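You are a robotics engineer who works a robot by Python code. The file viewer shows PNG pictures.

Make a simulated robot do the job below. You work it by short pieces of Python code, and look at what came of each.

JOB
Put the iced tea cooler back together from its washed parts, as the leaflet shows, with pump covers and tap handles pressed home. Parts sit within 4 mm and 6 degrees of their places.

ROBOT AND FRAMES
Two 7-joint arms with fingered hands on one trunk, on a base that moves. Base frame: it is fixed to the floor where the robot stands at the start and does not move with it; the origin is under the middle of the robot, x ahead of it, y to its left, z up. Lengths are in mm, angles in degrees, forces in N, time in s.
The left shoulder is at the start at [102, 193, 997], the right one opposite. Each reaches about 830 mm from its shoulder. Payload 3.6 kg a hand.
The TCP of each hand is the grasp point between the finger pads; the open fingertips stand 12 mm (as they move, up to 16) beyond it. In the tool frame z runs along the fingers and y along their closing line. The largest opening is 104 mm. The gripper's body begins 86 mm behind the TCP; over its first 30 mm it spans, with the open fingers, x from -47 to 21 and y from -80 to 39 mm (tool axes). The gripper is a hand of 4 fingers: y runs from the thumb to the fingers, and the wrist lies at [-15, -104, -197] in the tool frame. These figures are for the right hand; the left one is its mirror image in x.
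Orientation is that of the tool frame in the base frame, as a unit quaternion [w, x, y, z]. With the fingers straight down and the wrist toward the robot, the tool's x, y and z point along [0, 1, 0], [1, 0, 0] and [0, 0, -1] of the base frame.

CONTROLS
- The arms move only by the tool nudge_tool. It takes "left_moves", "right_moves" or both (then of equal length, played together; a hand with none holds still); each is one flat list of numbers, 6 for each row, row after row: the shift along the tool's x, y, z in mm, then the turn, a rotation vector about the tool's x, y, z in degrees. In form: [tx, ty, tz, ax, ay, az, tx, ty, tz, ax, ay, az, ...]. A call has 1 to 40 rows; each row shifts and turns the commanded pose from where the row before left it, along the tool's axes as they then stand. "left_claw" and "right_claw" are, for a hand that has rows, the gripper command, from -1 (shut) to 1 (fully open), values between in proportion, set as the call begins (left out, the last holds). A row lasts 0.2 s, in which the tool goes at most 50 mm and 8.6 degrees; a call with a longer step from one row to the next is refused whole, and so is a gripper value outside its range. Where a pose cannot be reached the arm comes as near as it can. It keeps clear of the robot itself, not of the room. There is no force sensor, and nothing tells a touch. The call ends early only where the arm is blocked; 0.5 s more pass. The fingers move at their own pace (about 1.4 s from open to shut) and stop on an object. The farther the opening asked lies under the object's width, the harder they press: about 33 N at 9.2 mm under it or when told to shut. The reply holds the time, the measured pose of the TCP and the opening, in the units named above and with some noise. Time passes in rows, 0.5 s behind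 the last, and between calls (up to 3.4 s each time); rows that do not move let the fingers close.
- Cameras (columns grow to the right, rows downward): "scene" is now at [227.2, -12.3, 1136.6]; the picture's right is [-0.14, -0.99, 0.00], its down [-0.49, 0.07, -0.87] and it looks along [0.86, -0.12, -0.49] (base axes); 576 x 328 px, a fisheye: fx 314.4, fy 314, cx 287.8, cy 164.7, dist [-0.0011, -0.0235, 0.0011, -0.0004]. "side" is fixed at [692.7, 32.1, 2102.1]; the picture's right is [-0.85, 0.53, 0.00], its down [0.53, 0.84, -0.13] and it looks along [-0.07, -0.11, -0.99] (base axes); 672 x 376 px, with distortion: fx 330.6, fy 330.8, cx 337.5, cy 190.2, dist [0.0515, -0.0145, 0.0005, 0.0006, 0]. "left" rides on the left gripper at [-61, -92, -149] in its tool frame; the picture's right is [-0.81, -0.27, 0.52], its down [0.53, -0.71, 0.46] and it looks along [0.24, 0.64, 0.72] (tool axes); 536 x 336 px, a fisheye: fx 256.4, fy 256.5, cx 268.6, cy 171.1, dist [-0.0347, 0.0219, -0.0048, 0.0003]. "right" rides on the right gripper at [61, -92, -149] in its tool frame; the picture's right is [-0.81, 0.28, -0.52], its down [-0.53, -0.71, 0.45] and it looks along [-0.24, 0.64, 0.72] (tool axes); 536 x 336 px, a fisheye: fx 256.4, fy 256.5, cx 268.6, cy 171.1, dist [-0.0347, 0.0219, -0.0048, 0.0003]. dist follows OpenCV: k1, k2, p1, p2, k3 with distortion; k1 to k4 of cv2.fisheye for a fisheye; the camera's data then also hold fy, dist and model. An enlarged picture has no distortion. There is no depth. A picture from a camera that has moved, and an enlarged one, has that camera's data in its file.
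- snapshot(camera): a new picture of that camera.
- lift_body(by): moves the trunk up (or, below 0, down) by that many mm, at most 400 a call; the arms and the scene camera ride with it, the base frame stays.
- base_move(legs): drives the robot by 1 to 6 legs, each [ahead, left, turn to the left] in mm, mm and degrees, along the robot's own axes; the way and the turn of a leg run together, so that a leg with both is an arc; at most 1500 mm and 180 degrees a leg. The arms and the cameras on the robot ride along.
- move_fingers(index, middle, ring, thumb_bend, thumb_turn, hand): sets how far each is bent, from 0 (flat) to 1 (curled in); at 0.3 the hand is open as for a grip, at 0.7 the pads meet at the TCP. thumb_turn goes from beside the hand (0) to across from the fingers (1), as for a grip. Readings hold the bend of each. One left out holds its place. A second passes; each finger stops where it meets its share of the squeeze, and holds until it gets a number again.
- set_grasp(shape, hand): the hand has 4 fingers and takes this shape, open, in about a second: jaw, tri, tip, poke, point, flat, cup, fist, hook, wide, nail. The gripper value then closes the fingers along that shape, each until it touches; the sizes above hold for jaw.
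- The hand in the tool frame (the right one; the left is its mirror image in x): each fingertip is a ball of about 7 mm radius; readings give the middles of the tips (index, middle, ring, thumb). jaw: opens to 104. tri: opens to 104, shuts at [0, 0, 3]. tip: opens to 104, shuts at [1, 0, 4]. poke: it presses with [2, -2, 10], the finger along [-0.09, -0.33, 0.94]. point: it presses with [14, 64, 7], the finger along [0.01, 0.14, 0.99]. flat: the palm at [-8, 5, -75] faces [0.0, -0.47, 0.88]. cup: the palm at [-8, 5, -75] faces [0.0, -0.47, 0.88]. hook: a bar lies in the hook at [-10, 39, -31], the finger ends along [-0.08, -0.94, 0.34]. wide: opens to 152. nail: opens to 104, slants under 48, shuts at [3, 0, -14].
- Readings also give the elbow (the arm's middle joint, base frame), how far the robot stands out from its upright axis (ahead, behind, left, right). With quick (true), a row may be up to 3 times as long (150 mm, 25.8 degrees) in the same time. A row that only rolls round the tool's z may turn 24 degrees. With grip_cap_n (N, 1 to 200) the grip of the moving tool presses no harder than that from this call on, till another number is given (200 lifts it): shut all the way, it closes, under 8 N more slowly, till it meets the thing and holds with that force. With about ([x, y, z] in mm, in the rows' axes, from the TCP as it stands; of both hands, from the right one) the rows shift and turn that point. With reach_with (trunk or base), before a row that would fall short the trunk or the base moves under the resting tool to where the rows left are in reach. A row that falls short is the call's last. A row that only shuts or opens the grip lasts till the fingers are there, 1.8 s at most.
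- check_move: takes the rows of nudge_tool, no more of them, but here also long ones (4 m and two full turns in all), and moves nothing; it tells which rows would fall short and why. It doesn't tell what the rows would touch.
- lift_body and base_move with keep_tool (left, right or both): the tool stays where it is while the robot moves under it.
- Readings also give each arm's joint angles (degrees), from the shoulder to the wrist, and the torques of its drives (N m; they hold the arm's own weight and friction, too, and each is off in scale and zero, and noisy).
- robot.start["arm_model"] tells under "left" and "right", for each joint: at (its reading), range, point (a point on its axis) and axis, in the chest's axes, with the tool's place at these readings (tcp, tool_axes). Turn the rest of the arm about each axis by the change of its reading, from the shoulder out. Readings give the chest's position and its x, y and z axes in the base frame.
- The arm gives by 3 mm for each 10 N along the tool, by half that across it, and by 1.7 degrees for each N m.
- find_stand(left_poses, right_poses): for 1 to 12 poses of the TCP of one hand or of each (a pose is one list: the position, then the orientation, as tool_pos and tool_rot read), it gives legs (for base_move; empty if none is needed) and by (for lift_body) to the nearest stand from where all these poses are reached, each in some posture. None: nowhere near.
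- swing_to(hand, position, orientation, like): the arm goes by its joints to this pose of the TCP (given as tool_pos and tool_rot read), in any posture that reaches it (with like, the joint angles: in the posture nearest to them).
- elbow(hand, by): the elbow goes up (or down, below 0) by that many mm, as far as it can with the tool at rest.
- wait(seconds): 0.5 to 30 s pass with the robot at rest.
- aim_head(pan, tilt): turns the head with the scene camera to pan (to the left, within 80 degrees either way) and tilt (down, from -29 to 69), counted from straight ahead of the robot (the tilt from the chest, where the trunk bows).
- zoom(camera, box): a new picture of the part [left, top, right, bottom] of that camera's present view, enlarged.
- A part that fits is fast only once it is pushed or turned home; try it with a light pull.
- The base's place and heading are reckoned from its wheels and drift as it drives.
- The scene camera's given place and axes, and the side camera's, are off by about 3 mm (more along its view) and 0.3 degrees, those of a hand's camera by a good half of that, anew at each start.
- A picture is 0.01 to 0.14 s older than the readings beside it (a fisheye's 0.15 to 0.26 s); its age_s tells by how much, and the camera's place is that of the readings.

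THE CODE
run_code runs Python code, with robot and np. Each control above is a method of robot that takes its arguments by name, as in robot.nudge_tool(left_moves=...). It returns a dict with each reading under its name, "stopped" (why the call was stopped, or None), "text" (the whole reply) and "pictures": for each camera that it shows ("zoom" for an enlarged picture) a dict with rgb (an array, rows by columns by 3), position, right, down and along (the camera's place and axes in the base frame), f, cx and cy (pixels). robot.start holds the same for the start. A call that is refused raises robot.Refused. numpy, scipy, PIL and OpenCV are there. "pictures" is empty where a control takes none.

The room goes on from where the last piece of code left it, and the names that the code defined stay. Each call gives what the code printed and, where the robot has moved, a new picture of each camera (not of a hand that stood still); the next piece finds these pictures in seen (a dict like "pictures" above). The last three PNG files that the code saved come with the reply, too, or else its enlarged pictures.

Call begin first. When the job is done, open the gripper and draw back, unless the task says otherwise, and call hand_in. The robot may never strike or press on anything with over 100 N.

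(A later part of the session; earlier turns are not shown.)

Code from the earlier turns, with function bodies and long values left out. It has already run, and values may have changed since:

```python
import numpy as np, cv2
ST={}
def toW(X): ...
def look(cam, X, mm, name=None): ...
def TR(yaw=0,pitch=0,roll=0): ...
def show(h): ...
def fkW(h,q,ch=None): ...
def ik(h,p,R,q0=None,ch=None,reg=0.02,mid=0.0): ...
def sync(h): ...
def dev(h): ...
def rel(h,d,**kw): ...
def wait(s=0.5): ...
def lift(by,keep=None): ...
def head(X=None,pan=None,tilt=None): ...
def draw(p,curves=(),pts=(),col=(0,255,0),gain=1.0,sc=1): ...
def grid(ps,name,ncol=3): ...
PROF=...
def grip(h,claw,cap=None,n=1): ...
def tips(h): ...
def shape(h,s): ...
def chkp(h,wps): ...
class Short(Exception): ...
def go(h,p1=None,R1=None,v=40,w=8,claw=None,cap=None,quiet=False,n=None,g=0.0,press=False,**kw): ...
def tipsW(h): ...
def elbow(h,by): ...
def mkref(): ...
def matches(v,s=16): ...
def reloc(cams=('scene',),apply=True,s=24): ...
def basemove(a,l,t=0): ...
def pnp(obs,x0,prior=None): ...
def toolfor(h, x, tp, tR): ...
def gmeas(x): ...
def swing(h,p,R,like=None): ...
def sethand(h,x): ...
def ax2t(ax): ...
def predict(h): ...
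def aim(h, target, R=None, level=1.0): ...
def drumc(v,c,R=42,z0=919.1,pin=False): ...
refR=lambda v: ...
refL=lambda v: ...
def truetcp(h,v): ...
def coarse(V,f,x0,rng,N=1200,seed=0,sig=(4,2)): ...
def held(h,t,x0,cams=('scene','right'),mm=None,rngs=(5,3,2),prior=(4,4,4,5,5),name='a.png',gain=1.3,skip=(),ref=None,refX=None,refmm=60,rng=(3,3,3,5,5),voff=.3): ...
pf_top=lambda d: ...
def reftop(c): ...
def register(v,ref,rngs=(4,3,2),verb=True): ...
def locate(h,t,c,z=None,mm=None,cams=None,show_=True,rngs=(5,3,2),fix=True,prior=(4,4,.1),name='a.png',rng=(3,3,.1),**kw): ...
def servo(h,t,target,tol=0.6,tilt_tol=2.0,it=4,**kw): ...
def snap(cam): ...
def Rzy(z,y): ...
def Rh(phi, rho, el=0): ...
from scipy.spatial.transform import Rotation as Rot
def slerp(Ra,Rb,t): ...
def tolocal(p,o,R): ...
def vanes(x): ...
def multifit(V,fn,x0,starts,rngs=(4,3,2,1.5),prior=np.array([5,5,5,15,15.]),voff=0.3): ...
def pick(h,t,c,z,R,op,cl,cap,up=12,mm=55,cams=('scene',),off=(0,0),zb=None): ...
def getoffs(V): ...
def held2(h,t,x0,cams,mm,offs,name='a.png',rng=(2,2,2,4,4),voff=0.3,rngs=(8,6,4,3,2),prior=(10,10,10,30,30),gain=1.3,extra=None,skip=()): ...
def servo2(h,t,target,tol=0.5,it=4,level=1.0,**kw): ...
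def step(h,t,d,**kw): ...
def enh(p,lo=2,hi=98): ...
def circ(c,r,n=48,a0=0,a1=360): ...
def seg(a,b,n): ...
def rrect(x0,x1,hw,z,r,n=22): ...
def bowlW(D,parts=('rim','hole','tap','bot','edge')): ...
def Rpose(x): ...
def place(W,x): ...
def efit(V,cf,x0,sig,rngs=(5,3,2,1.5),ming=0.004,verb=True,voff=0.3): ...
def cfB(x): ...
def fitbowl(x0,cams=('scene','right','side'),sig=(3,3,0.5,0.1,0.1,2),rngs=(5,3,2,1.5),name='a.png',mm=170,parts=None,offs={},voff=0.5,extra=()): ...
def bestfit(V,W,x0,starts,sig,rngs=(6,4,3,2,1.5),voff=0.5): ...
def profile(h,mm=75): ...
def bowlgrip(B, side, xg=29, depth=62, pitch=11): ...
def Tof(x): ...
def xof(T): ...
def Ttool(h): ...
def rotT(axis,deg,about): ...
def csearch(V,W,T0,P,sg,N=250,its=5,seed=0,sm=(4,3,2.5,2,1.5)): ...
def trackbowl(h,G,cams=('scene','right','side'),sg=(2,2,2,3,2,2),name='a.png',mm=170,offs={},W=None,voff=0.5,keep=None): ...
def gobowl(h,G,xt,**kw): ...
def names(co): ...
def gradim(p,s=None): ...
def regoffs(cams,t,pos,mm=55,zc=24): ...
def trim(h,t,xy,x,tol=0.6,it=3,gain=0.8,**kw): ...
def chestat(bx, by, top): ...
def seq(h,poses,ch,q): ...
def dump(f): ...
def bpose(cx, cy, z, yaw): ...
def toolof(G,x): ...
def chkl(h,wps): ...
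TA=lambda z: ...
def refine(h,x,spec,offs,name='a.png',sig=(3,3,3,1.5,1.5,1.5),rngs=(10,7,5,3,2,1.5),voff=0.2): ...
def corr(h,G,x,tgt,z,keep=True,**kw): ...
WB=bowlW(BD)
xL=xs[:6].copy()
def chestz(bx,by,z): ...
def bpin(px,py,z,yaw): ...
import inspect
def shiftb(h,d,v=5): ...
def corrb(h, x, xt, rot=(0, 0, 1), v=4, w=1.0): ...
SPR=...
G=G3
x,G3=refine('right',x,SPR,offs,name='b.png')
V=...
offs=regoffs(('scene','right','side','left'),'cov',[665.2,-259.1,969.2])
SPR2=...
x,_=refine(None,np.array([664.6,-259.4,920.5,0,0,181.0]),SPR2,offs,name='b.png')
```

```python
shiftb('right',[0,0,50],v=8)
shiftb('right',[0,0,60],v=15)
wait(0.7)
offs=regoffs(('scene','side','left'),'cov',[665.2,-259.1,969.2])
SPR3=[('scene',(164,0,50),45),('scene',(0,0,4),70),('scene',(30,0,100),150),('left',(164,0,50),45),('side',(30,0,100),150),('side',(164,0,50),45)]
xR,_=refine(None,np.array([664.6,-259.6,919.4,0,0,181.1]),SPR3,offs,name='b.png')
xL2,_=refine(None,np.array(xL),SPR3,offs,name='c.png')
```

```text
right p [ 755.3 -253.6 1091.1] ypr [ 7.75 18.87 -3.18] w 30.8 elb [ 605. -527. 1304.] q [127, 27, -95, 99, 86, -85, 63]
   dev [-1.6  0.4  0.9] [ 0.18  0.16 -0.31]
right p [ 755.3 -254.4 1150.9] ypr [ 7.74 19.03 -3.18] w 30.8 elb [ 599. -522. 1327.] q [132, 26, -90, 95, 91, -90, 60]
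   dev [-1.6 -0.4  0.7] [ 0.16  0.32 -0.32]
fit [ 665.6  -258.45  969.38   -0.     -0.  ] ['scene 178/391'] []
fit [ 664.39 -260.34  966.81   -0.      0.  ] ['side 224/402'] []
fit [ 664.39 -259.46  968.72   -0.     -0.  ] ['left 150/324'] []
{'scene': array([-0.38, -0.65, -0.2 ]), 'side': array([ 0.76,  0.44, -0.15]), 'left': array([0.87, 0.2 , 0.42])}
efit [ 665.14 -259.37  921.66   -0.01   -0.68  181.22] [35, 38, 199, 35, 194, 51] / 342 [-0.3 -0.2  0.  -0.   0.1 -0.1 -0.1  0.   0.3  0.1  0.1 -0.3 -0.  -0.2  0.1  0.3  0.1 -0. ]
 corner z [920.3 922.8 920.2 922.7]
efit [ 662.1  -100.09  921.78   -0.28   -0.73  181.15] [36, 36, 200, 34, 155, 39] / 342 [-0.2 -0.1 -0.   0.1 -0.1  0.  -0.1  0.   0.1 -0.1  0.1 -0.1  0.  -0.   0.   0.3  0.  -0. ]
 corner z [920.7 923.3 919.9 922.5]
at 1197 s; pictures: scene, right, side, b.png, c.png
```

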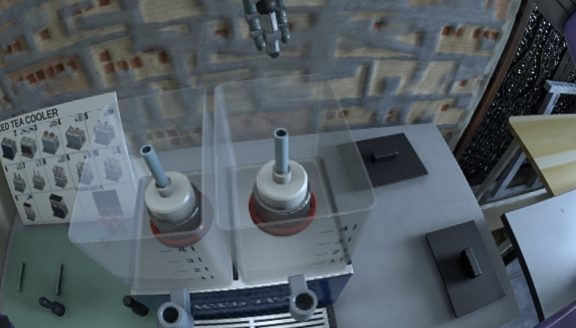

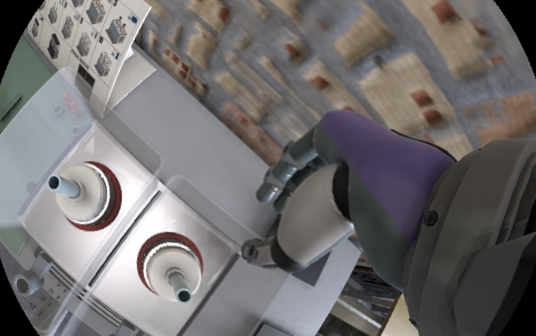

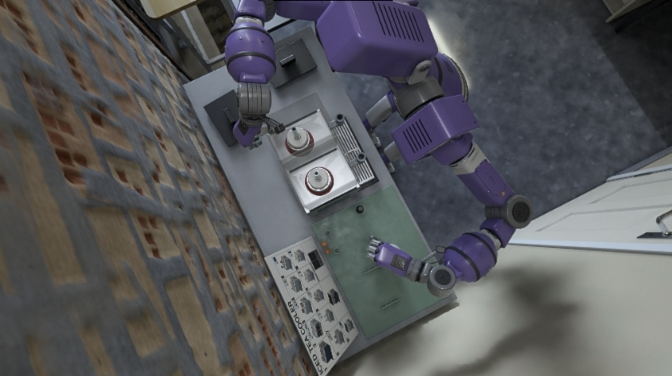

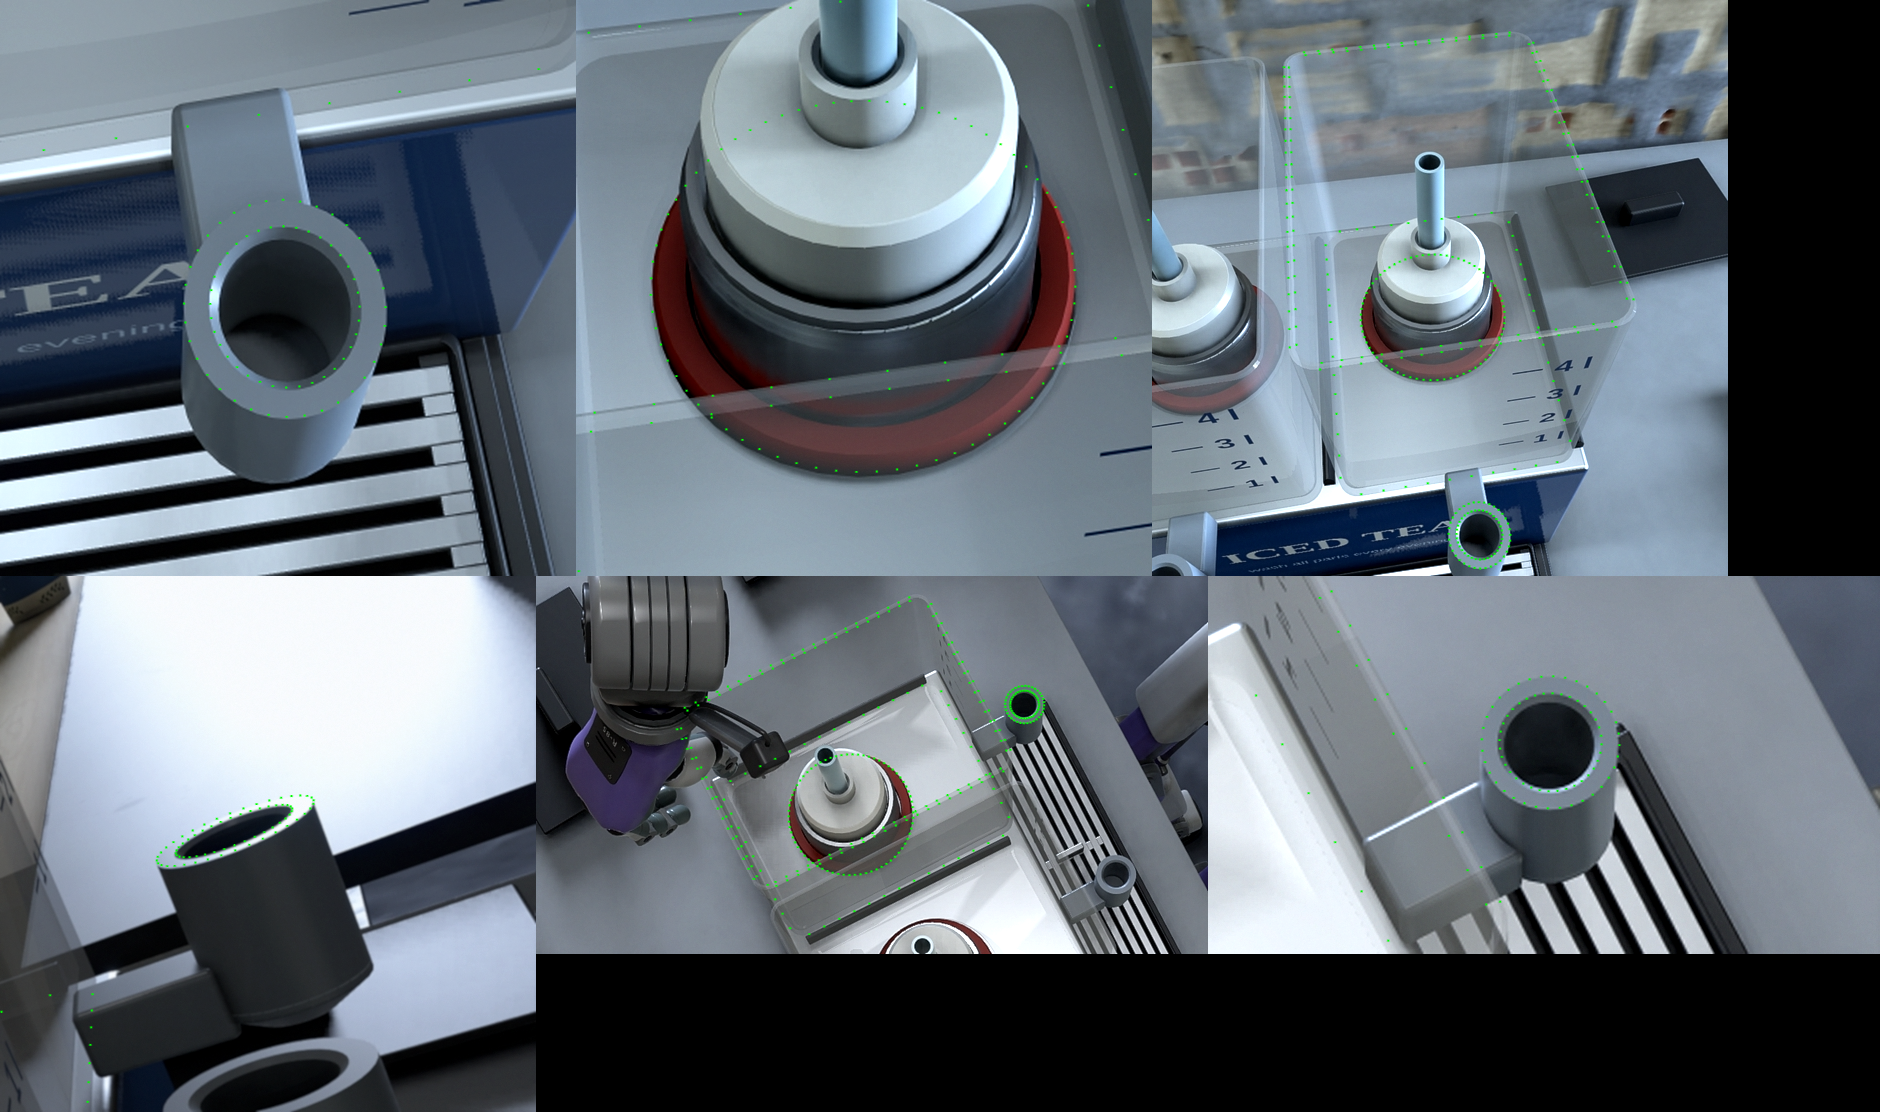

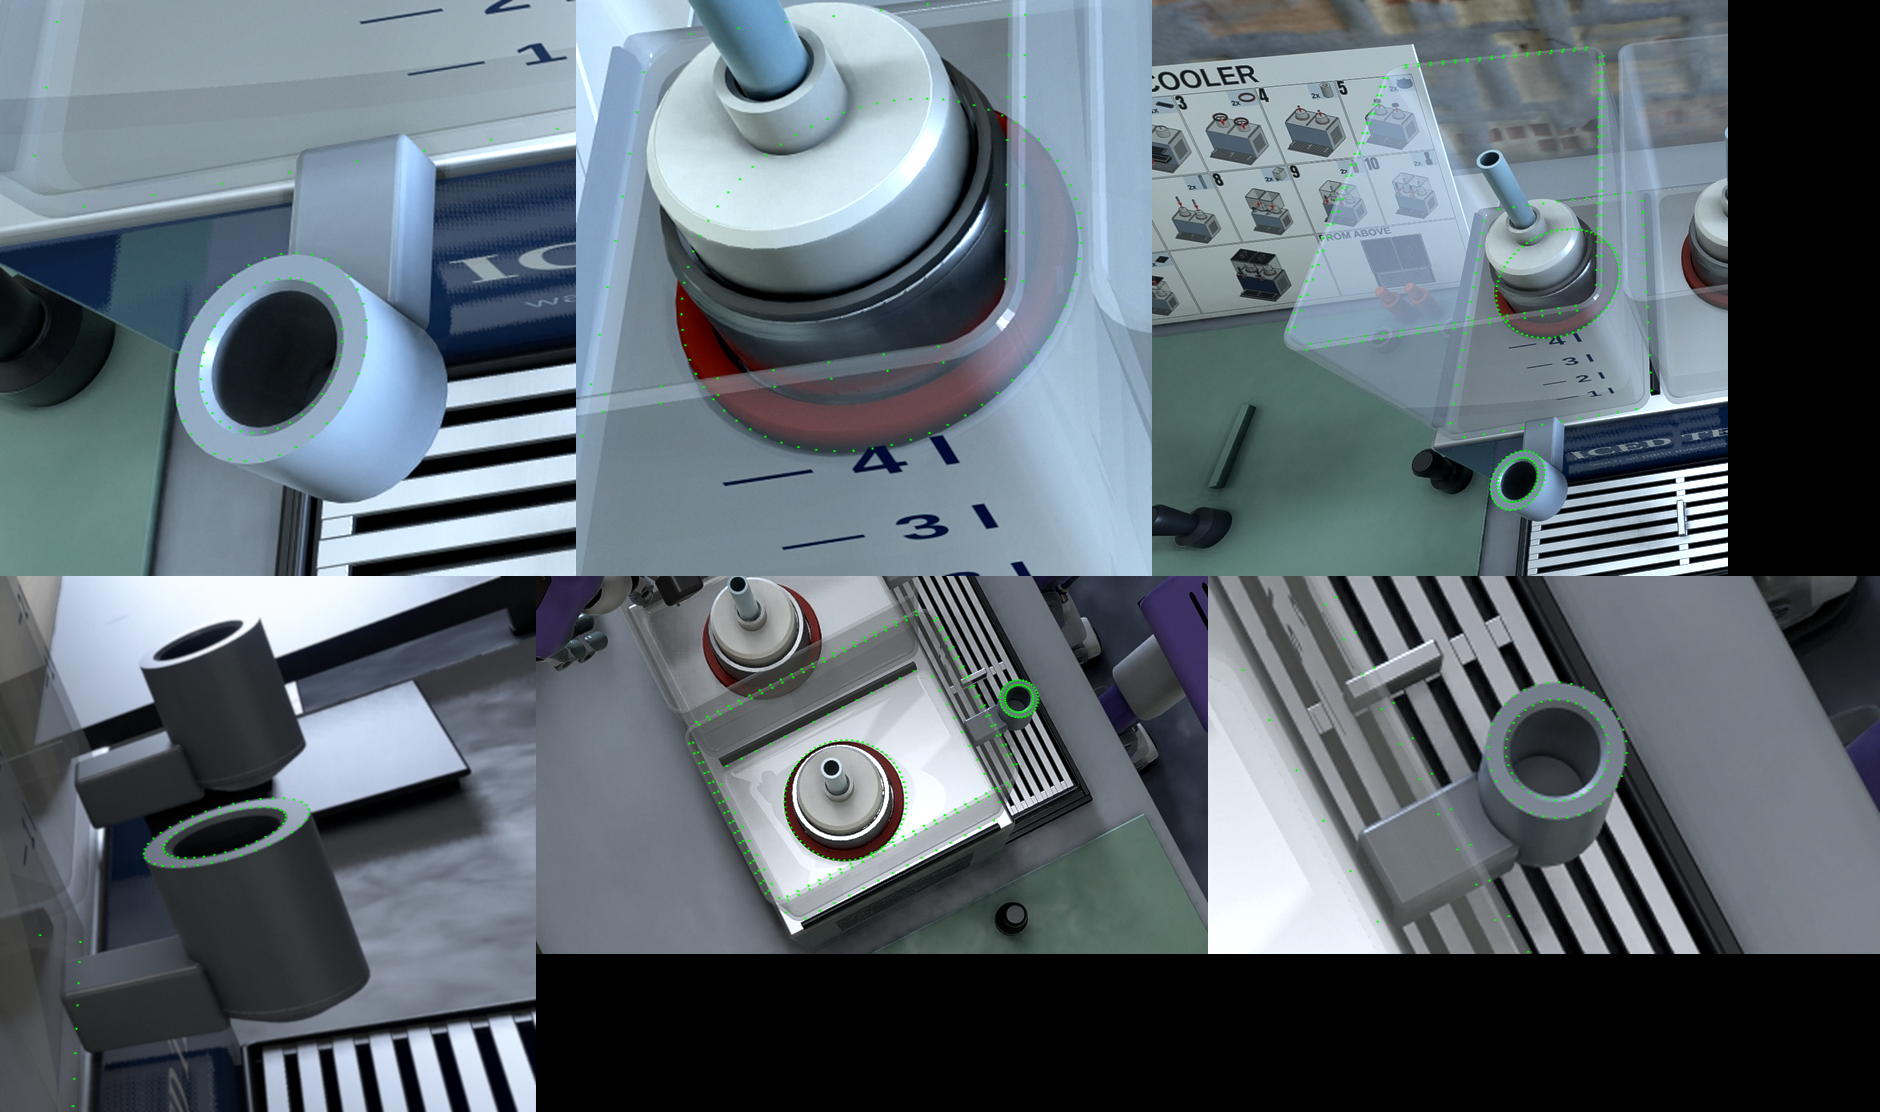

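```python
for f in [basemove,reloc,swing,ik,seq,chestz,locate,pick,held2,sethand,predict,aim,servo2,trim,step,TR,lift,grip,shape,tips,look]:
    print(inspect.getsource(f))
print(PROF['pis'],PROF['h'])
```

```text
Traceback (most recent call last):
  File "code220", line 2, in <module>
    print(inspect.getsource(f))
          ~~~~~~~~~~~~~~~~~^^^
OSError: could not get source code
at 1197 s; pictures: none, as the robot has not moved
```

```python
sync('right')
rel('right',[0,0,30],v=20,quiet=True)
go('right',[700,-450,1190],TR(30,20,0),v=30,w=6)
sync('left')
r=basemove(-190,0,0)
head(pan=15,tilt=30); wait(0.5); reloc()
sync('left'); sync('right'); show('left'); show('right')
print(ST['stands out'], np.round(toW(np.array(ST['chest position'])),1) if 'toW' in globals() else '')
```

```text
right p [ 700.3 -448.7 1189.8] ypr [29.99 19.68 -0.09] w 30.1 elb [ 490. -668. 1300.] q [133, 60, -83, 107, 102, -94, 20]
   dev [ 0.3  1.3 -0.2] [ 0.09 -0.32  0.02]
base [  76.29 -215.99    0.  ] -0.35401516736541083
reloc [ 2.65 -0.24 -0.03 -0.26] [('scene', 96), ('scene', 22)] med px 0.11
left p [ 424.4  169.  1088.9] ypr [-50.24 -34.93  -0.01] w 95.9 elb [  31.  256. 1142.] q [-32, 60, 65, 108, 140, -66, -68]
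right p [ 507.4 -449.4 1189.1] ypr [29.77 19.72 -0.28] w 30.3 elb [ 297. -665. 1299.] q [133, 60, -83, 107, 102, -94, 20]
[507.0, 260.0, 623.0, 516.0] [ 111.4 -218.4 1240.1]
at 1204 s; pictures: scene, right, left, side, 3740_zoom.png, 3743_zoom.png
```

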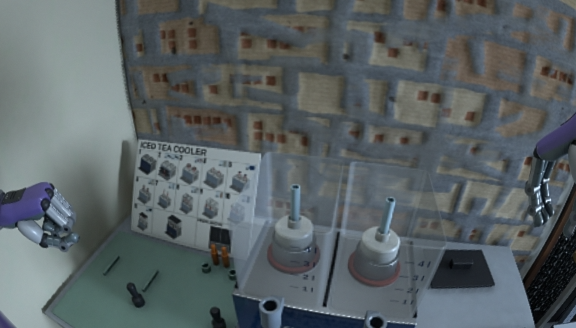

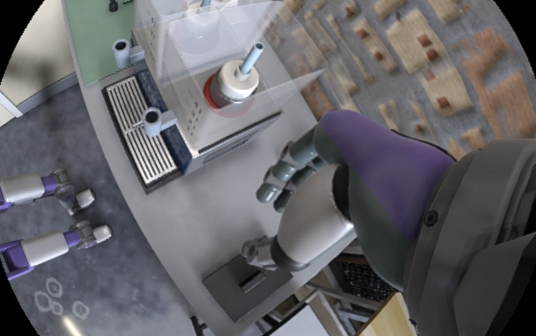

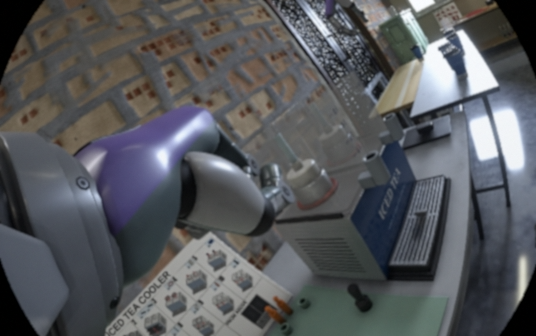

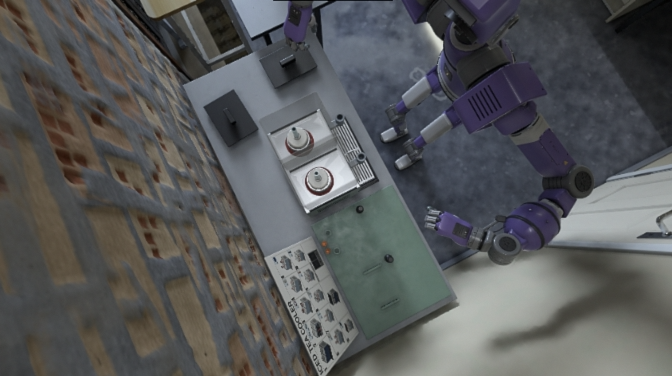

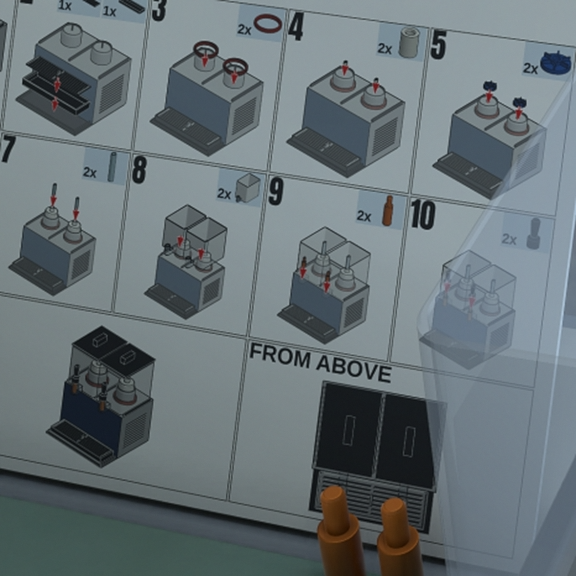

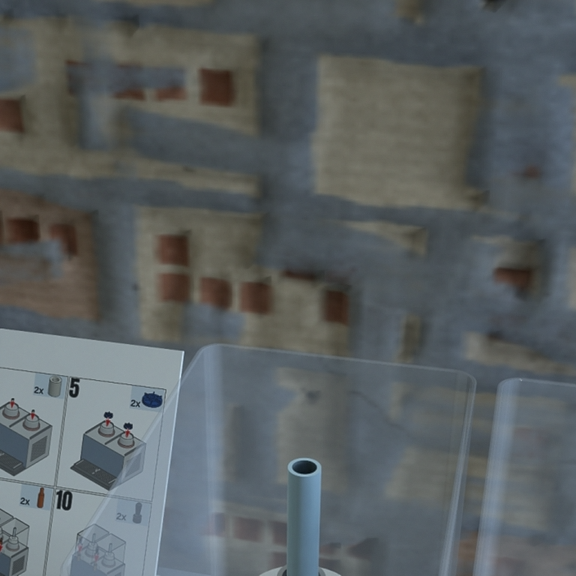

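```python
q0=np.array(ST['left_joint angles'])
tp,tR=np.array([400,130,1100.]),TR(-30,0,0)
q1,e,f=ik('left',tp,tR,np.array([110,60,-90,80,90,-50,0.]))
print(q1.round(),e,f)
for s in np.linspace(0,1,9):
    o=fkW('left',q0+(q1-q0)*s)
    print(round(s,2),np.round(o[0]),'elb',o[2][3].round(),'wr',o[2][5].round())
print([ (j['range']) for j in robot.start['arm_model']['left']['joints']] if 'joints' in robot.start['arm_model']['left'] else robot.start['arm_model']['left'].keys())
```

```text
[118. 111. -80. 132. 104. -66.  -8.] 0.007977051749486952 0.0022238178400878633
0.0 [ 423.  169. 1091.] elb [  31.  258. 1145.] wr [ 307.  331. 1193.]
0.12 [ 451.   99. 1093.] elb [  87.  269. 1135.] wr [ 370.  278. 1199.]
0.25 [ 462.   48. 1100.] elb [ 134.  276. 1149.] wr [ 409.  226. 1225.]
0.38 [ 462.   24. 1106.] elb [ 163.  281. 1180.] wr [ 425.  185. 1256.]
0.5 [ 457.   27. 1109.] elb [ 170.  285. 1216.] wr [ 423.  161. 1285.]
0.62 [ 448.   50. 1112.] elb [ 155.  286. 1247.] wr [ 406.  155. 1305.]
0.75 [ 435.   84. 1114.] elb [ 123.  286. 1264.] wr [ 380.  163. 1316.]
0.88 [ 417.  115. 1111.] elb [  83.  283. 1258.] wr [ 348.  180. 1314.]
1.0 [ 400.  130. 1100.] elb [  48.  276. 1229.] wr [ 317.  195. 1297.]
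dict_keys(['at', 'range', 'point', 'axis', 'slides', 'tcp', 'tool_axes'])
at 1204 s; pictures: none, as the robot has not moved
```

```python
swing('left',tp,tR,like=q1)
shape('left','tri'); print(tips('left').round(1).tolist())
grip('left',-0.6,10,6); print(tips('left').round(1).tolist(),ST['left_gripper_width'])
shape('right','fist')
print(ST['stands out'])
r=basemove(0,110,0)
head(pan=20,tilt=30); wait(0.5); reloc()
sync('left'); sync('right'); show('left'); show('right')
```

```text
left p [ 399.8  128.9 1100.1] ypr [-29.87  -0.15  -0.21] w 95.9 elb [  45.  271. 1237.] q [113, 112, -76, 133, 105, -64, -8]
(array([-0.19, -1.11,  0.1 ]), array([-0.25, -0.03,  0.13]))
[[-8.0, 54.1, 3.2], [9.1, 52.0, 4.7], [24.9, -7.9, -55.8], [-2.1, -56.4, 2.3]]
[[-8.5, 18.0, 3.4], [9.3, 17.6, 4.4], [25.0, -6.5, -56.8], [0.5, -19.5, 3.0]] 19.5
[507.0, 260.0, 557.0, 516.0]
base [  79.18 -103.93    0.  ] -0.2791903468715784
reloc [-0.24 -1.36  0.03 -0.28] [('scene', 92), ('scene', 16)] med px 0.05
left p [ 400.9  239.5 1100.7] ypr [-30.09  -0.1   -0.05] w 19.5 elb [  48.  383. 1236.] q [113, 112, -76, 133, 105, -64, -8]
right p [ 508.7 -340.5 1189.8] ypr [29.57 19.68 -0.16] w 0.0 elb [ 297. -558. 1303.] q [134, 60, -84, 107, 102, -94, 20]
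at 1219 s; pictures: scene, right, left, side, 3757_zoom.png, 3760_zoom.png
```

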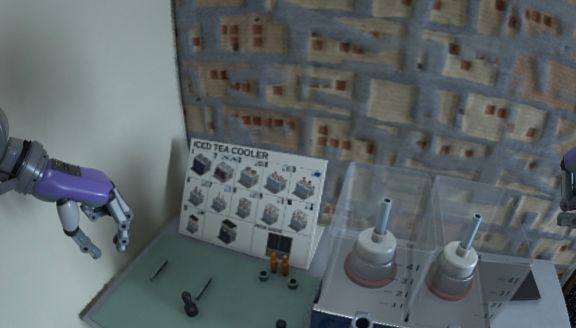

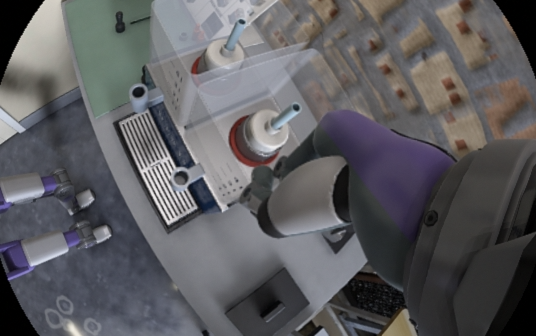

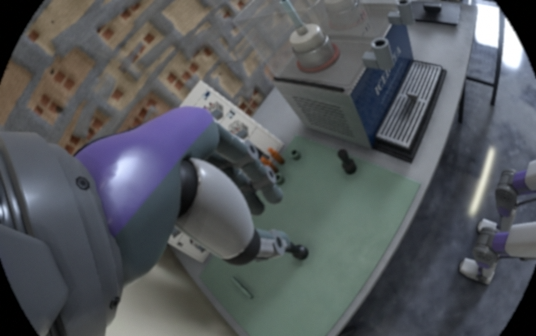

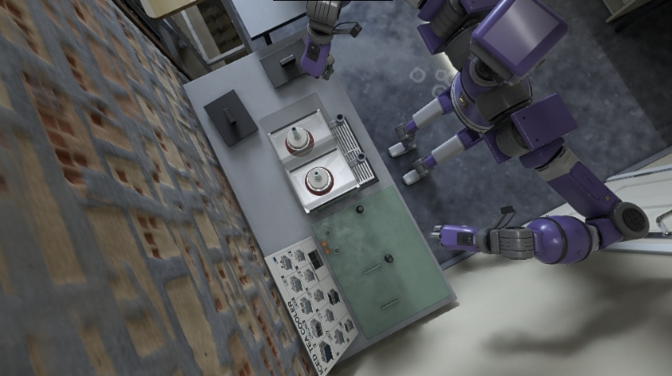

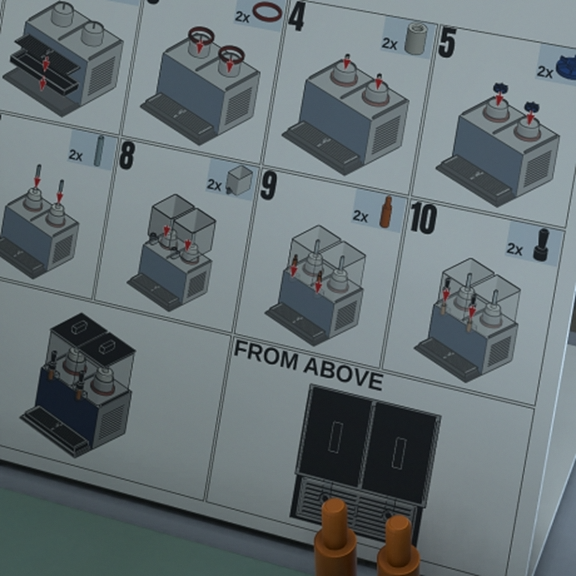

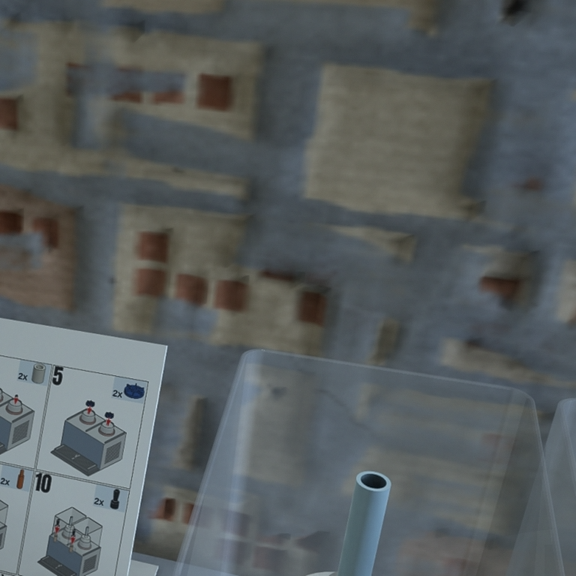

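```python
print(TR(-95,0,10)[:,2], TR(0,0,10)[:,2])
ro=10 if TR(-95,0,10)[0,2]>0 else -10
q=np.array(ST['left_joint angles'])
for z in (1082,1130):
    ch=chestz(79,-104,z); print('chest',z)
    q1=seq('left',[([550,200,1000],TR(-20,0,ro)),([752,139,870],TR(-10,0,ro)),([752,139,790],TR(-10,0,ro)),([752,108,790],TR(-10,0,ro))],ch,q)
for z in (1130,1231,1310):
    ch=chestz(79,-104,z); print('chest',z)
    seq('left',[([480,100,1100],TR(-50,0,ro)),([470,-20,1100],TR(-80,0,ro)),([497,-104,1060],TR(-95,0,ro)),([497,-104,1000],TR(-95,0,ro)),([480,-200,1100],TR(-95,0,ro)),([500,-263,1060],TR(-95,0,ro)),([500,-263,1000],TR(-95,0,ro))],ch,q)
print(robot.start['arm_model']['left']['range'],robot.start['arm_model']['right']['range'])
```

```text
[ 0.17 -0.02 -0.98] [ 0.    0.17 -0.98]
chest 1082
   [ 550  200 1000] [128.  80. -68. 124.  82. -80.  21.] err 0.0 0.0 elb [ 242.  392. 1087.] wr [ 445.  217. 1197.]
   [752 139 870] [117.  46. -79.  84.  58. -66.  29.] err 0.0 0.0 elb [ 402.  292. 1046.] wr [ 646.  138. 1067.]
   [752 139 790] [109.  45. -82.  82.  52. -58.  33.] err 0.0 0.0 elb [ 399.  288. 1012.] wr [646. 138. 987.]
   [752 108 790] [109.  41. -82.  83.  50. -60.  36.] err 0.0 0.0 elb [ 410.  274. 1010.] wr [646. 107. 987.]
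chest 1130
   [ 550  200 1000] [119.  82. -73. 126.  76. -73.  22.] err 0.0 0.0 elb [ 226.  394. 1127.] wr [ 445.  217. 1197.]
   [752 139 870] [109.  44. -82.  80.  55. -60.  30.] err 0.0 0.0 elb [ 396.  284. 1076.] wr [ 646.  138. 1067.]
   [752 139 790] [102.  41. -84.  75.  50. -52.  33.] err 0.0 0.0 elb [ 396.  273. 1042.] wr [646. 138. 987.]
   [752 108 790] [102.  38. -84.  76.  47. -54.  37.] err 0.0 0.0 elb [ 405.  259. 1039.] wr [646. 107. 987.]
chest 1130
   [ 480  100 1100] [135.  74. -66. 129. 104. -81.   7.] err 0.0 0.0 elb [ 260.  381. 1159.] wr [ 398.  167. 1297.]
   [ 470  -20 1100] [132.  55. -65. 125. 110. -75.  -6.] err 0.0 0.0 elb [ 351.  328. 1173.] wr [ 433.   79. 1297.]
   [ 497 -104 1060] [126.  39. -70. 116. 106. -71. -18.] err 0.0 0.0 elb [ 413.  263. 1156.] wr [ 487.    2. 1257.]
   [ 497 -104 1000] [120.  41. -74. 120.  99. -65. -19.] err 0.0 0.0 elb [ 409.  271. 1126.] wr [ 487.    2. 1197.]
   [ 480 -200 1100] [134.  21. -71. 107. 104. -70.  -8.] err 0.0 0.0 elb [ 446.  177. 1198.] wr [ 470.  -94. 1297.]
   [ 500 -263 1060] [131.  11. -77.  98.  97. -66.  -8.] err 0.0 0.0 elb [ 460.  121. 1183.] wr [ 490. -157. 1257.]
   [ 500 -263 1000] [126.  12. -81. 102.  91. -61.  -6.] err 0.0 0.0 elb [ 464.  127. 1151.] wr [ 490. -157. 1197.]
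chest 1231
   [ 480  100 1100] [116.  79. -76. 135.  89. -66.   6.] err 0.0 0.0 elb [ 223.  389. 1234.] wr [ 398.  167. 1297.]
   [ 470  -20 1100] [114.  58. -76. 130.  97. -63. -10.] err 0.0 0.0 elb [ 322.  340. 1235.] wr [ 433.   79. 1297.]
   [ 497 -104 1060] [110.  41. -79. 117.  96. -61. -23.] err 0.0 0.0 elb [ 389.  271. 1213.] wr [ 487.    2. 1257.]
   [ 497 -104 1000] [103.  41. -84. 117.  89. -55. -25.] err 0.0 0.0 elb [ 385.  273. 1184.] wr [ 487.    2. 1197.]
   [ 480 -200 1100] [116.  24. -79. 111.  93. -62. -10.] err 0.0 0.0 elb [ 431.  188. 1244.] wr [ 470.  -94. 1297.]
   [ 500 -263 1060] [113.  12. -84.  99.  87. -58. -11.] err 0.0 0.0 elb [ 445.  127. 1225.] wr [ 490. -157. 1257.]
   [ 500 -263 1000] [107.  13. -88.  99.  81. -54. -11.] err 0.0 0.0 elb [ 444.  129. 1192.] wr [ 490. -157. 1197.]
chest 1310
   [ 480  100 1100] [ 96.  74. -89. 127.  76. -53.   4.] err 0.0 0.0 elb [ 202.  380. 1302.] wr [ 398.  167. 1297.]
   [ 470  -20 1100] [ 95.  56. -87. 121.  89. -52. -18.] err 0.0 0.0 elb [ 287.  330. 1295.] wr [ 433.   79. 1297.]
   [ 497 -104 1060] [ 90.  38. -88. 105.  94. -52. -35.] err 0.0 0.0 elb [ 349.  256. 1268.] wr [ 487.    2. 1257.]
   [ 497 -104 1000] [ 84.  37. -91. 102.  90. -47. -38.] err 0.0 0.0 elb [ 346.  251. 1239.] wr [ 487.    2. 1197.]
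   [ 480 -200 1100] [ 95.  23. -88. 102.  90. -54. -20.] err 0.0 0.0 elb [ 385.  183. 1290.] wr [ 470.  -94. 1297.]
   [ 500 -263 1060] [ 92.  10. -90.  87.  87. -50. -23.] err 0.0 0.0 elb [ 397.  117. 1269.] wr [ 490. -157. 1257.]
   [ 500 -263 1000] [ 86.  10. -93.  84.  83. -46. -25.] err 0.0 0.0 elb [ 391.  112. 1236.] wr [ 490. -157. 1197.]
[[-66.0, 170.0], [-23.0, 147.0], [-147.0, 147.0], [2.0, 144.0], [-164.0, 164.0], [-115.0, 115.0], [-172.0, 172.0]] [[-66.0, 170.0], [-23.0, 147.0], [-147.0, 147.0], [2.0, 144.0], [-164.0, 164.0], [-115.0, 115.0], [-172.0, 172.0]]
at 1219 s; pictures: none, as the robot has not moved
```

```python
def viewposes(h,cam,target,ch,q0,uvs=((130,170),(150,110),(150,230)),n=18):
    sx=1 if h=='right' else -1
    cp=np.array([61*sx,-92,-149.]); 
    if h=='right': Rc=np.array([[-0.81,0.28,-0.52],[-0.53,-0.71,0.45],[-0.24,0.64,0.72]]).T
    else: Rc=np.array([[-0.81,-0.27,0.52],[0.53,-0.71,0.46],[0.24,0.64,0.72]]).T
    d=np.array(target,float)-cam; d/=np.linalg.norm(d); out=[]
    for u,v in uvs:
        if h=='left': u=536-u
        a=np.array([(u-268.6)/256.4,(v-171)/256.4]); th=np.linalg.norm(a); dc=np.r_[a/th*np.sin(th),np.cos(th)]; dt=Rc@dc; dt/=np.linalg.norm(dt)
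        R0=Rot.align_vectors([d],[dt])[0].as_matrix()
        for s in np.arange(n)*360/n:
            R=Rot.from_rotvec(d*s,degrees=True).as_matrix()@R0; p=cam-R@cp
            q,e,f=ik(h,p,R,q0,ch=ch)
            if e<1 and f<1:
                pts=fkW(h,q,ch)[2]; out.append((np.abs(q-q0).sum(),(u,v),p,R,q,pts[3],pts[5]))
    out.sort(key=lambda r:r[0]); return out
ch=chestz(79,-104,1200)
o=viewposes('right',np.array([470,-500,1080.]),[498,-180,1000],ch,np.array([80,40,-80,100,80,-40,0.]))
for r in o[:10]: print(round(r[0]),r[1],r[2].round(),'z',r[3][:,2].round(2),r[4].round(),'elb',r[5].round(),'wr',r[6].round())
```

```text
153 (130, 170) [ 463. -370.  948.] z [-0.38  0.89 -0.23] [ 75.  85. -76.  97. 153. -57.   7.] elb [ 188. -605. 1161.] wr [ 447. -576. 1035.]
156 (150, 230) [ 482. -359.  961.] z [-0.16  0.98 -0.1 ] [ 76.  88. -80. 103. 161. -44.  15.] elb [ 173. -608. 1172.] wr [ 423. -562. 1033.]
167 (150, 110) [ 423. -371.  956.] z [-0.59  0.8  -0.15] [ 76.  83. -75.  94. 150. -72.   7.] elb [ 197. -603. 1154.] wr [ 459. -577. 1034.]
170 (130, 170) [ 431. -365.  959.] z [-0.36  0.93 -0.08] [ 79.  89. -80. 102. 151. -60.  27.] elb [ 171. -608. 1175.] wr [ 427. -572. 1044.]
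174 (150, 110) [ 457. -377.  941.] z [-0.56  0.74 -0.37] [ 73.  79. -69.  89. 147. -69.  -9.] elb [ 212. -598. 1141.] wr [ 481. -579. 1036.]
175 (130, 170) [ 497. -373.  947.] z [-0.36  0.85 -0.38] [ 70.  81. -67.  92. 154. -55. -12.] elb [ 203. -600. 1144.] wr [ 469. -578. 1033.]
183 (150, 110) [ 396. -362.  980.] z [-0.53  0.84  0.07] [ 78.  87. -79.  99. 153. -75.  25.] elb [ 181. -607. 1168.] wr [ 438. -574. 1039.]
195 (150, 110) [ 494. -381.  940.] z [-0.47  0.68 -0.56] [ 70.  75. -61.  86. 145. -67. -25.] elb [ 224. -592. 1128.] wr [ 501. -578. 1046.]
198 (150, 230) [ 510. -360.  965.] z [-0.19  0.96 -0.19] [ 51.  82. -50.  97. 163. -46.  -5.] elb [ 185. -603. 1142.] wr [ 446. -566. 1023.]
204 (130, 170) [ 406. -357.  981.] z [-0.28  0.96  0.06] [ 80.  93. -81. 107. 150. -65.  48.] elb [ 155. -610. 1187.] wr [ 411. -566. 1060.]
at 1219 s; pictures: none, as the robot has not moved
```

```python
ch=chestz(79,-104,1240)
o=viewposes('right',np.array([470,-570,1120.]),[498,-180,1000],ch,np.array([80,60,-80,100,120,-50,0.]))
for r in o[:4]: print(round(r[0]),r[1],r[2].round(),'z',r[3][:,2].round(2),r[4].round(),'elb',r[5].round(),'wr',r[6].round())
vp=o[0]
go('right',[470,-470,1150],v=30,quiet=False)
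print(chkl('right',[(vp[2]+[0,0,30],vp[3]),(vp[2],vp[3])]))
q0=np.array(ST['right_joint angles'])
for s in np.linspace(0,1,6):
    oo=fkW('right',q0+(vp[4]-q0)*s); print(round(s,2),np.round(oo[0]),'elb',oo[2][3].round(),'wr',oo[2][5].round())
```

```text
102 (130, 170) [ 460. -448.  981.] z [-0.4   0.87 -0.28] [ 76.  83. -79.  80. 152. -71.   1.] elb [ 188. -602. 1198.] wr [ 448. -648. 1079.]
106 (150, 230) [ 480. -435.  993.] z [-0.18  0.97 -0.16] [ 75.  87. -81.  87. 160. -58.  11.] elb [ 169. -607. 1209.] wr [ 424. -635. 1076.]
112 (150, 110) [ 420. -448.  989.] z [-0.6   0.78 -0.19] [ 77.  80. -79.  76. 148. -85.   1.] elb [ 199. -599. 1192.] wr [ 460. -650. 1078.]
120 (130, 170) [ 429. -442.  993.] z [-0.37  0.92 -0.12] [ 78.  87. -82.  86. 150. -74.  21.] elb [ 168. -607. 1212.] wr [ 428. -644. 1088.]
right p [ 470.8 -469.7 1151.2] ypr [29.58 19.58 -0.1 ] w 0.0 elb [ 208. -606. 1259.] q [128, 80, -81, 108, 101, -95, 0]
   dev [0.8 0.3 1.2] [ 0.1  -0.05 -0.01]
every row is in reach
0.0 [ 472. -470. 1152.] elb [ 207. -605. 1259.] wr [ 451. -499. 1373.]
0.2 [ 464. -451. 1108.] elb [ 208. -606. 1245.] wr [ 477. -529. 1317.]
0.4 [ 457. -437. 1073.] elb [ 206. -607. 1231.] wr [ 491. -561. 1256.]
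0.6 [ 455. -431. 1042.] elb [ 202. -607. 1218.] wr [ 490. -593. 1193.]
0.8 [ 457. -436. 1011.] elb [ 196. -608. 1207.] wr [ 475. -624. 1131.]
1.0 [ 460. -456.  977.] elb [ 188. -608. 1197.] wr [ 446. -656. 1076.]
at 1221 s; pictures: scene, right, side
```

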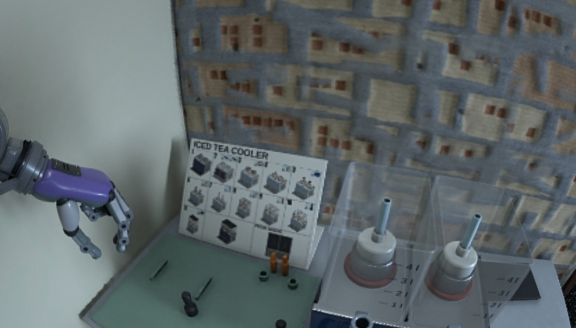

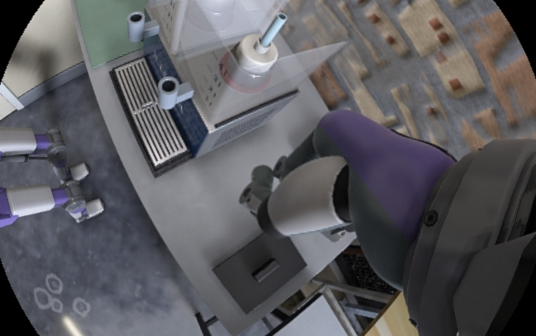

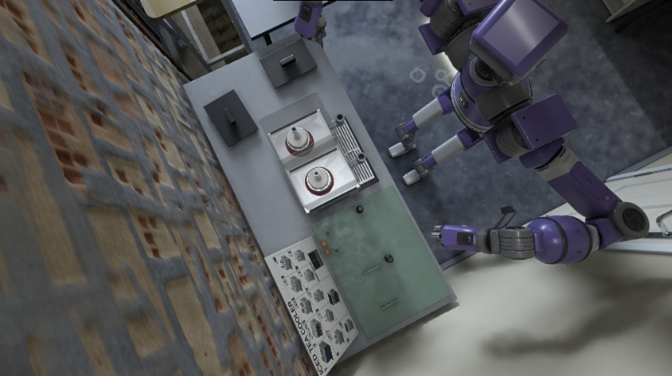

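```python
go('right',vp[2]+[0,0,45],vp[3],v=30,w=7)
lift(-50); sync('left'); sync('right'); show('right')
RP=TR(-10,0,10)
print(chkl('left',[(np.array([560,190,1000.]),RP),(np.array([752,139,870.]),RP),(np.array([752,139,790.]),RP),(np.array([752,108,790.]),RP)]))
go('left',[560,190,1000],RP,v=35,quiet=True)
go('left',[740,139,880],RP,v=25,claw=-0.5)
go('left',[751,139,835],RP,v=15)
head(pan=20,tilt=30); wait(0.5); reloc()
x1=locate('left','pis',(751.9,139.2),cams=('scene','left','side'),fix=False,name='a.png')
x2=locate('left','pis',(752.2,108.0),cams=('scene','left','side'),fix=False,name='b.png')
```

```text
right p [ 458.9 -449.5 1025.9] ypr [14.  32.4 70.7] w 0.0 elb [ 174. -611. 1218.] q [98, 86, -95, 85, 151, -72, 7]
   dev [-1.6 -1.8 -0. ] [-0.18 -0.16  0.07]
chest [ 128.25 -109.84 1184.9 ] [-410.0, 127.0]
right p [ 459.2 -448.2  977.7] ypr [14.3  32.34 71.09] w 0.0 elb [ 175. -615. 1163.] q [75, 89, -65, 89, 151, -72, 8]
every row is in reach
left p [740.3 139.  878.9] ypr [-9.95 -0.08 10.17] w 23.3 elb [ 373.  255. 1036.] q [81, 37, -48, 80, 38, -68, 18]
   dev [ 0.3  0.  -1.1] [ 0.15 -0.11  0.05]
left p [751.6 138.4 833. ] ypr [-9.95 -0.08 10.17] w 23.3 elb [ 373.  237. 1021.] q [79, 34, -48, 72, 36, -62, 16]
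   dev [ 0.6 -0.6 -2. ] [ 0.15 -0.11  0.05]
reloc [ 0.09 -0.01  0.   -0.21] [('scene', 38), ('scene', 16)] med px 0.14
fit [753.49 140.76 725.68] ['scene 103/310', 'left 113/304', 'side 16/327'] [ 0.   0.   0.  -0.  -0.3  0.2 -0.3 -0.2 -0. ]
 true-cmd [ 1.2  0.4 -0.6] read-cmd [ 0.5 -0.7 -1.5]
fit [751.04 108.12 725.7 ] ['scene 110/311', 'left 119/303', 'side 23/326'] [ 0.1 -0.   0.  -0.3 -0.1  0.1 -0.4  0.3 -0. ]
 true-cmd [-1.  -0.8 -0.6] read-cmd [ 0.5 -0.7 -1.5]
at 1232 s; pictures: scene, right, left, side, a.png, b.png
```

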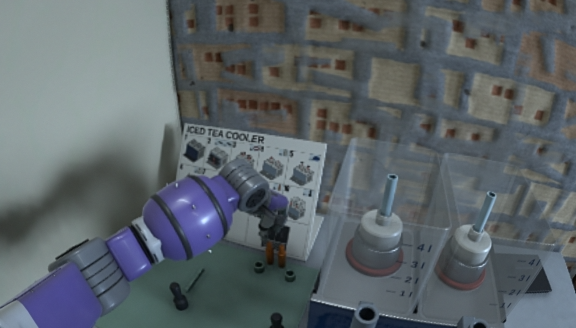

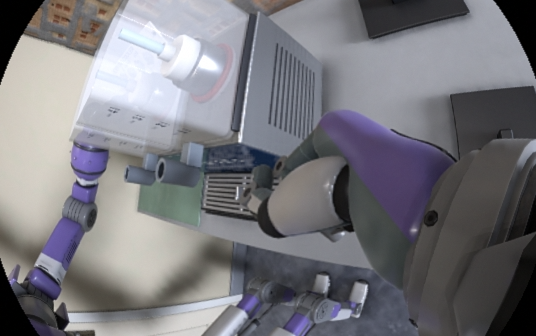

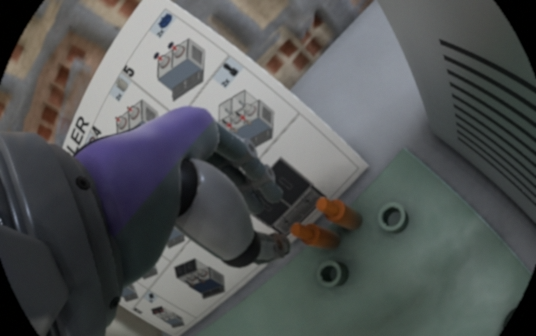

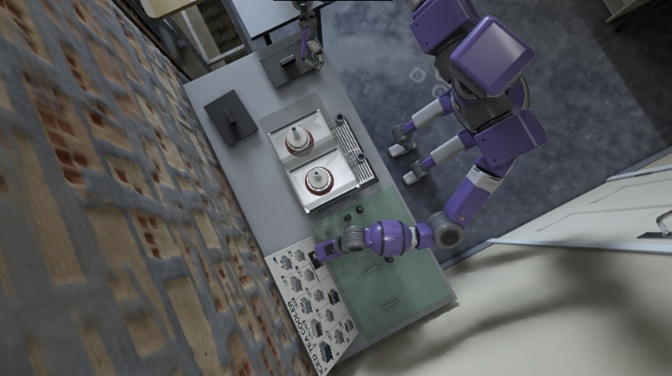

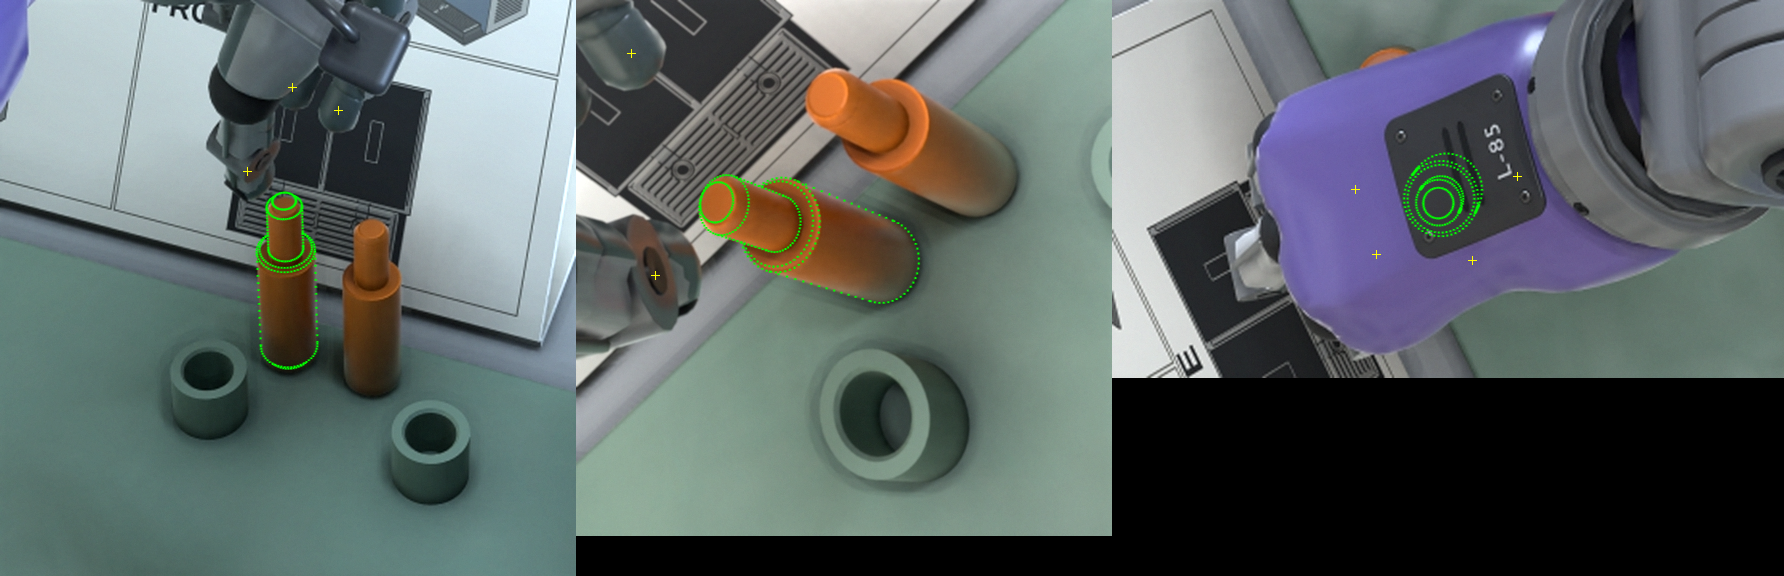

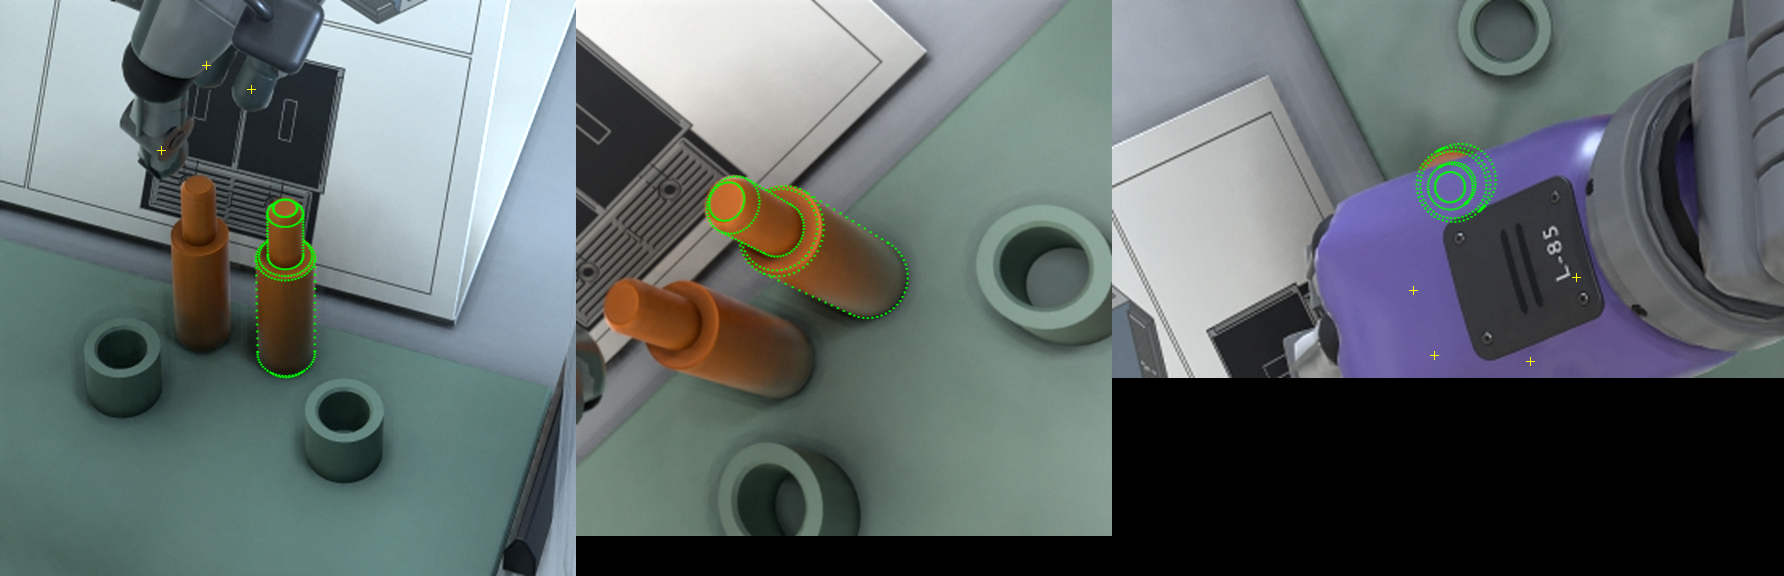

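```python
x1=locate('left','pis',(751.9,139.2),cams=('scene','left'),fix=False,name='a.png')
x2=locate('left','pis',(752.2,108.0),cams=('scene','left'),fix=False,name='b.png')
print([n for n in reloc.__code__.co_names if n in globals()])
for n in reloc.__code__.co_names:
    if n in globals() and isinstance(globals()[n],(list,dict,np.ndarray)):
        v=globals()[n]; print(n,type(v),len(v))
```

```text
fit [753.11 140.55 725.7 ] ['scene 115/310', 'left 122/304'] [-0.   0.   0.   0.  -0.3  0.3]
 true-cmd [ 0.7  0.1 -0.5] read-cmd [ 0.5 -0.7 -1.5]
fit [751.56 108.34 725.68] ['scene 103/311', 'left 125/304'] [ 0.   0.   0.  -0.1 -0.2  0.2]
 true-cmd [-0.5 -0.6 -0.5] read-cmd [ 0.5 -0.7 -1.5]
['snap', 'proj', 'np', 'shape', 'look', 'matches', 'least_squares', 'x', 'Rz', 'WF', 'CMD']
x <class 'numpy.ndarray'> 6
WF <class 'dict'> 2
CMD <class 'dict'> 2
at 1232 s; pictures: a.png, b.png
```

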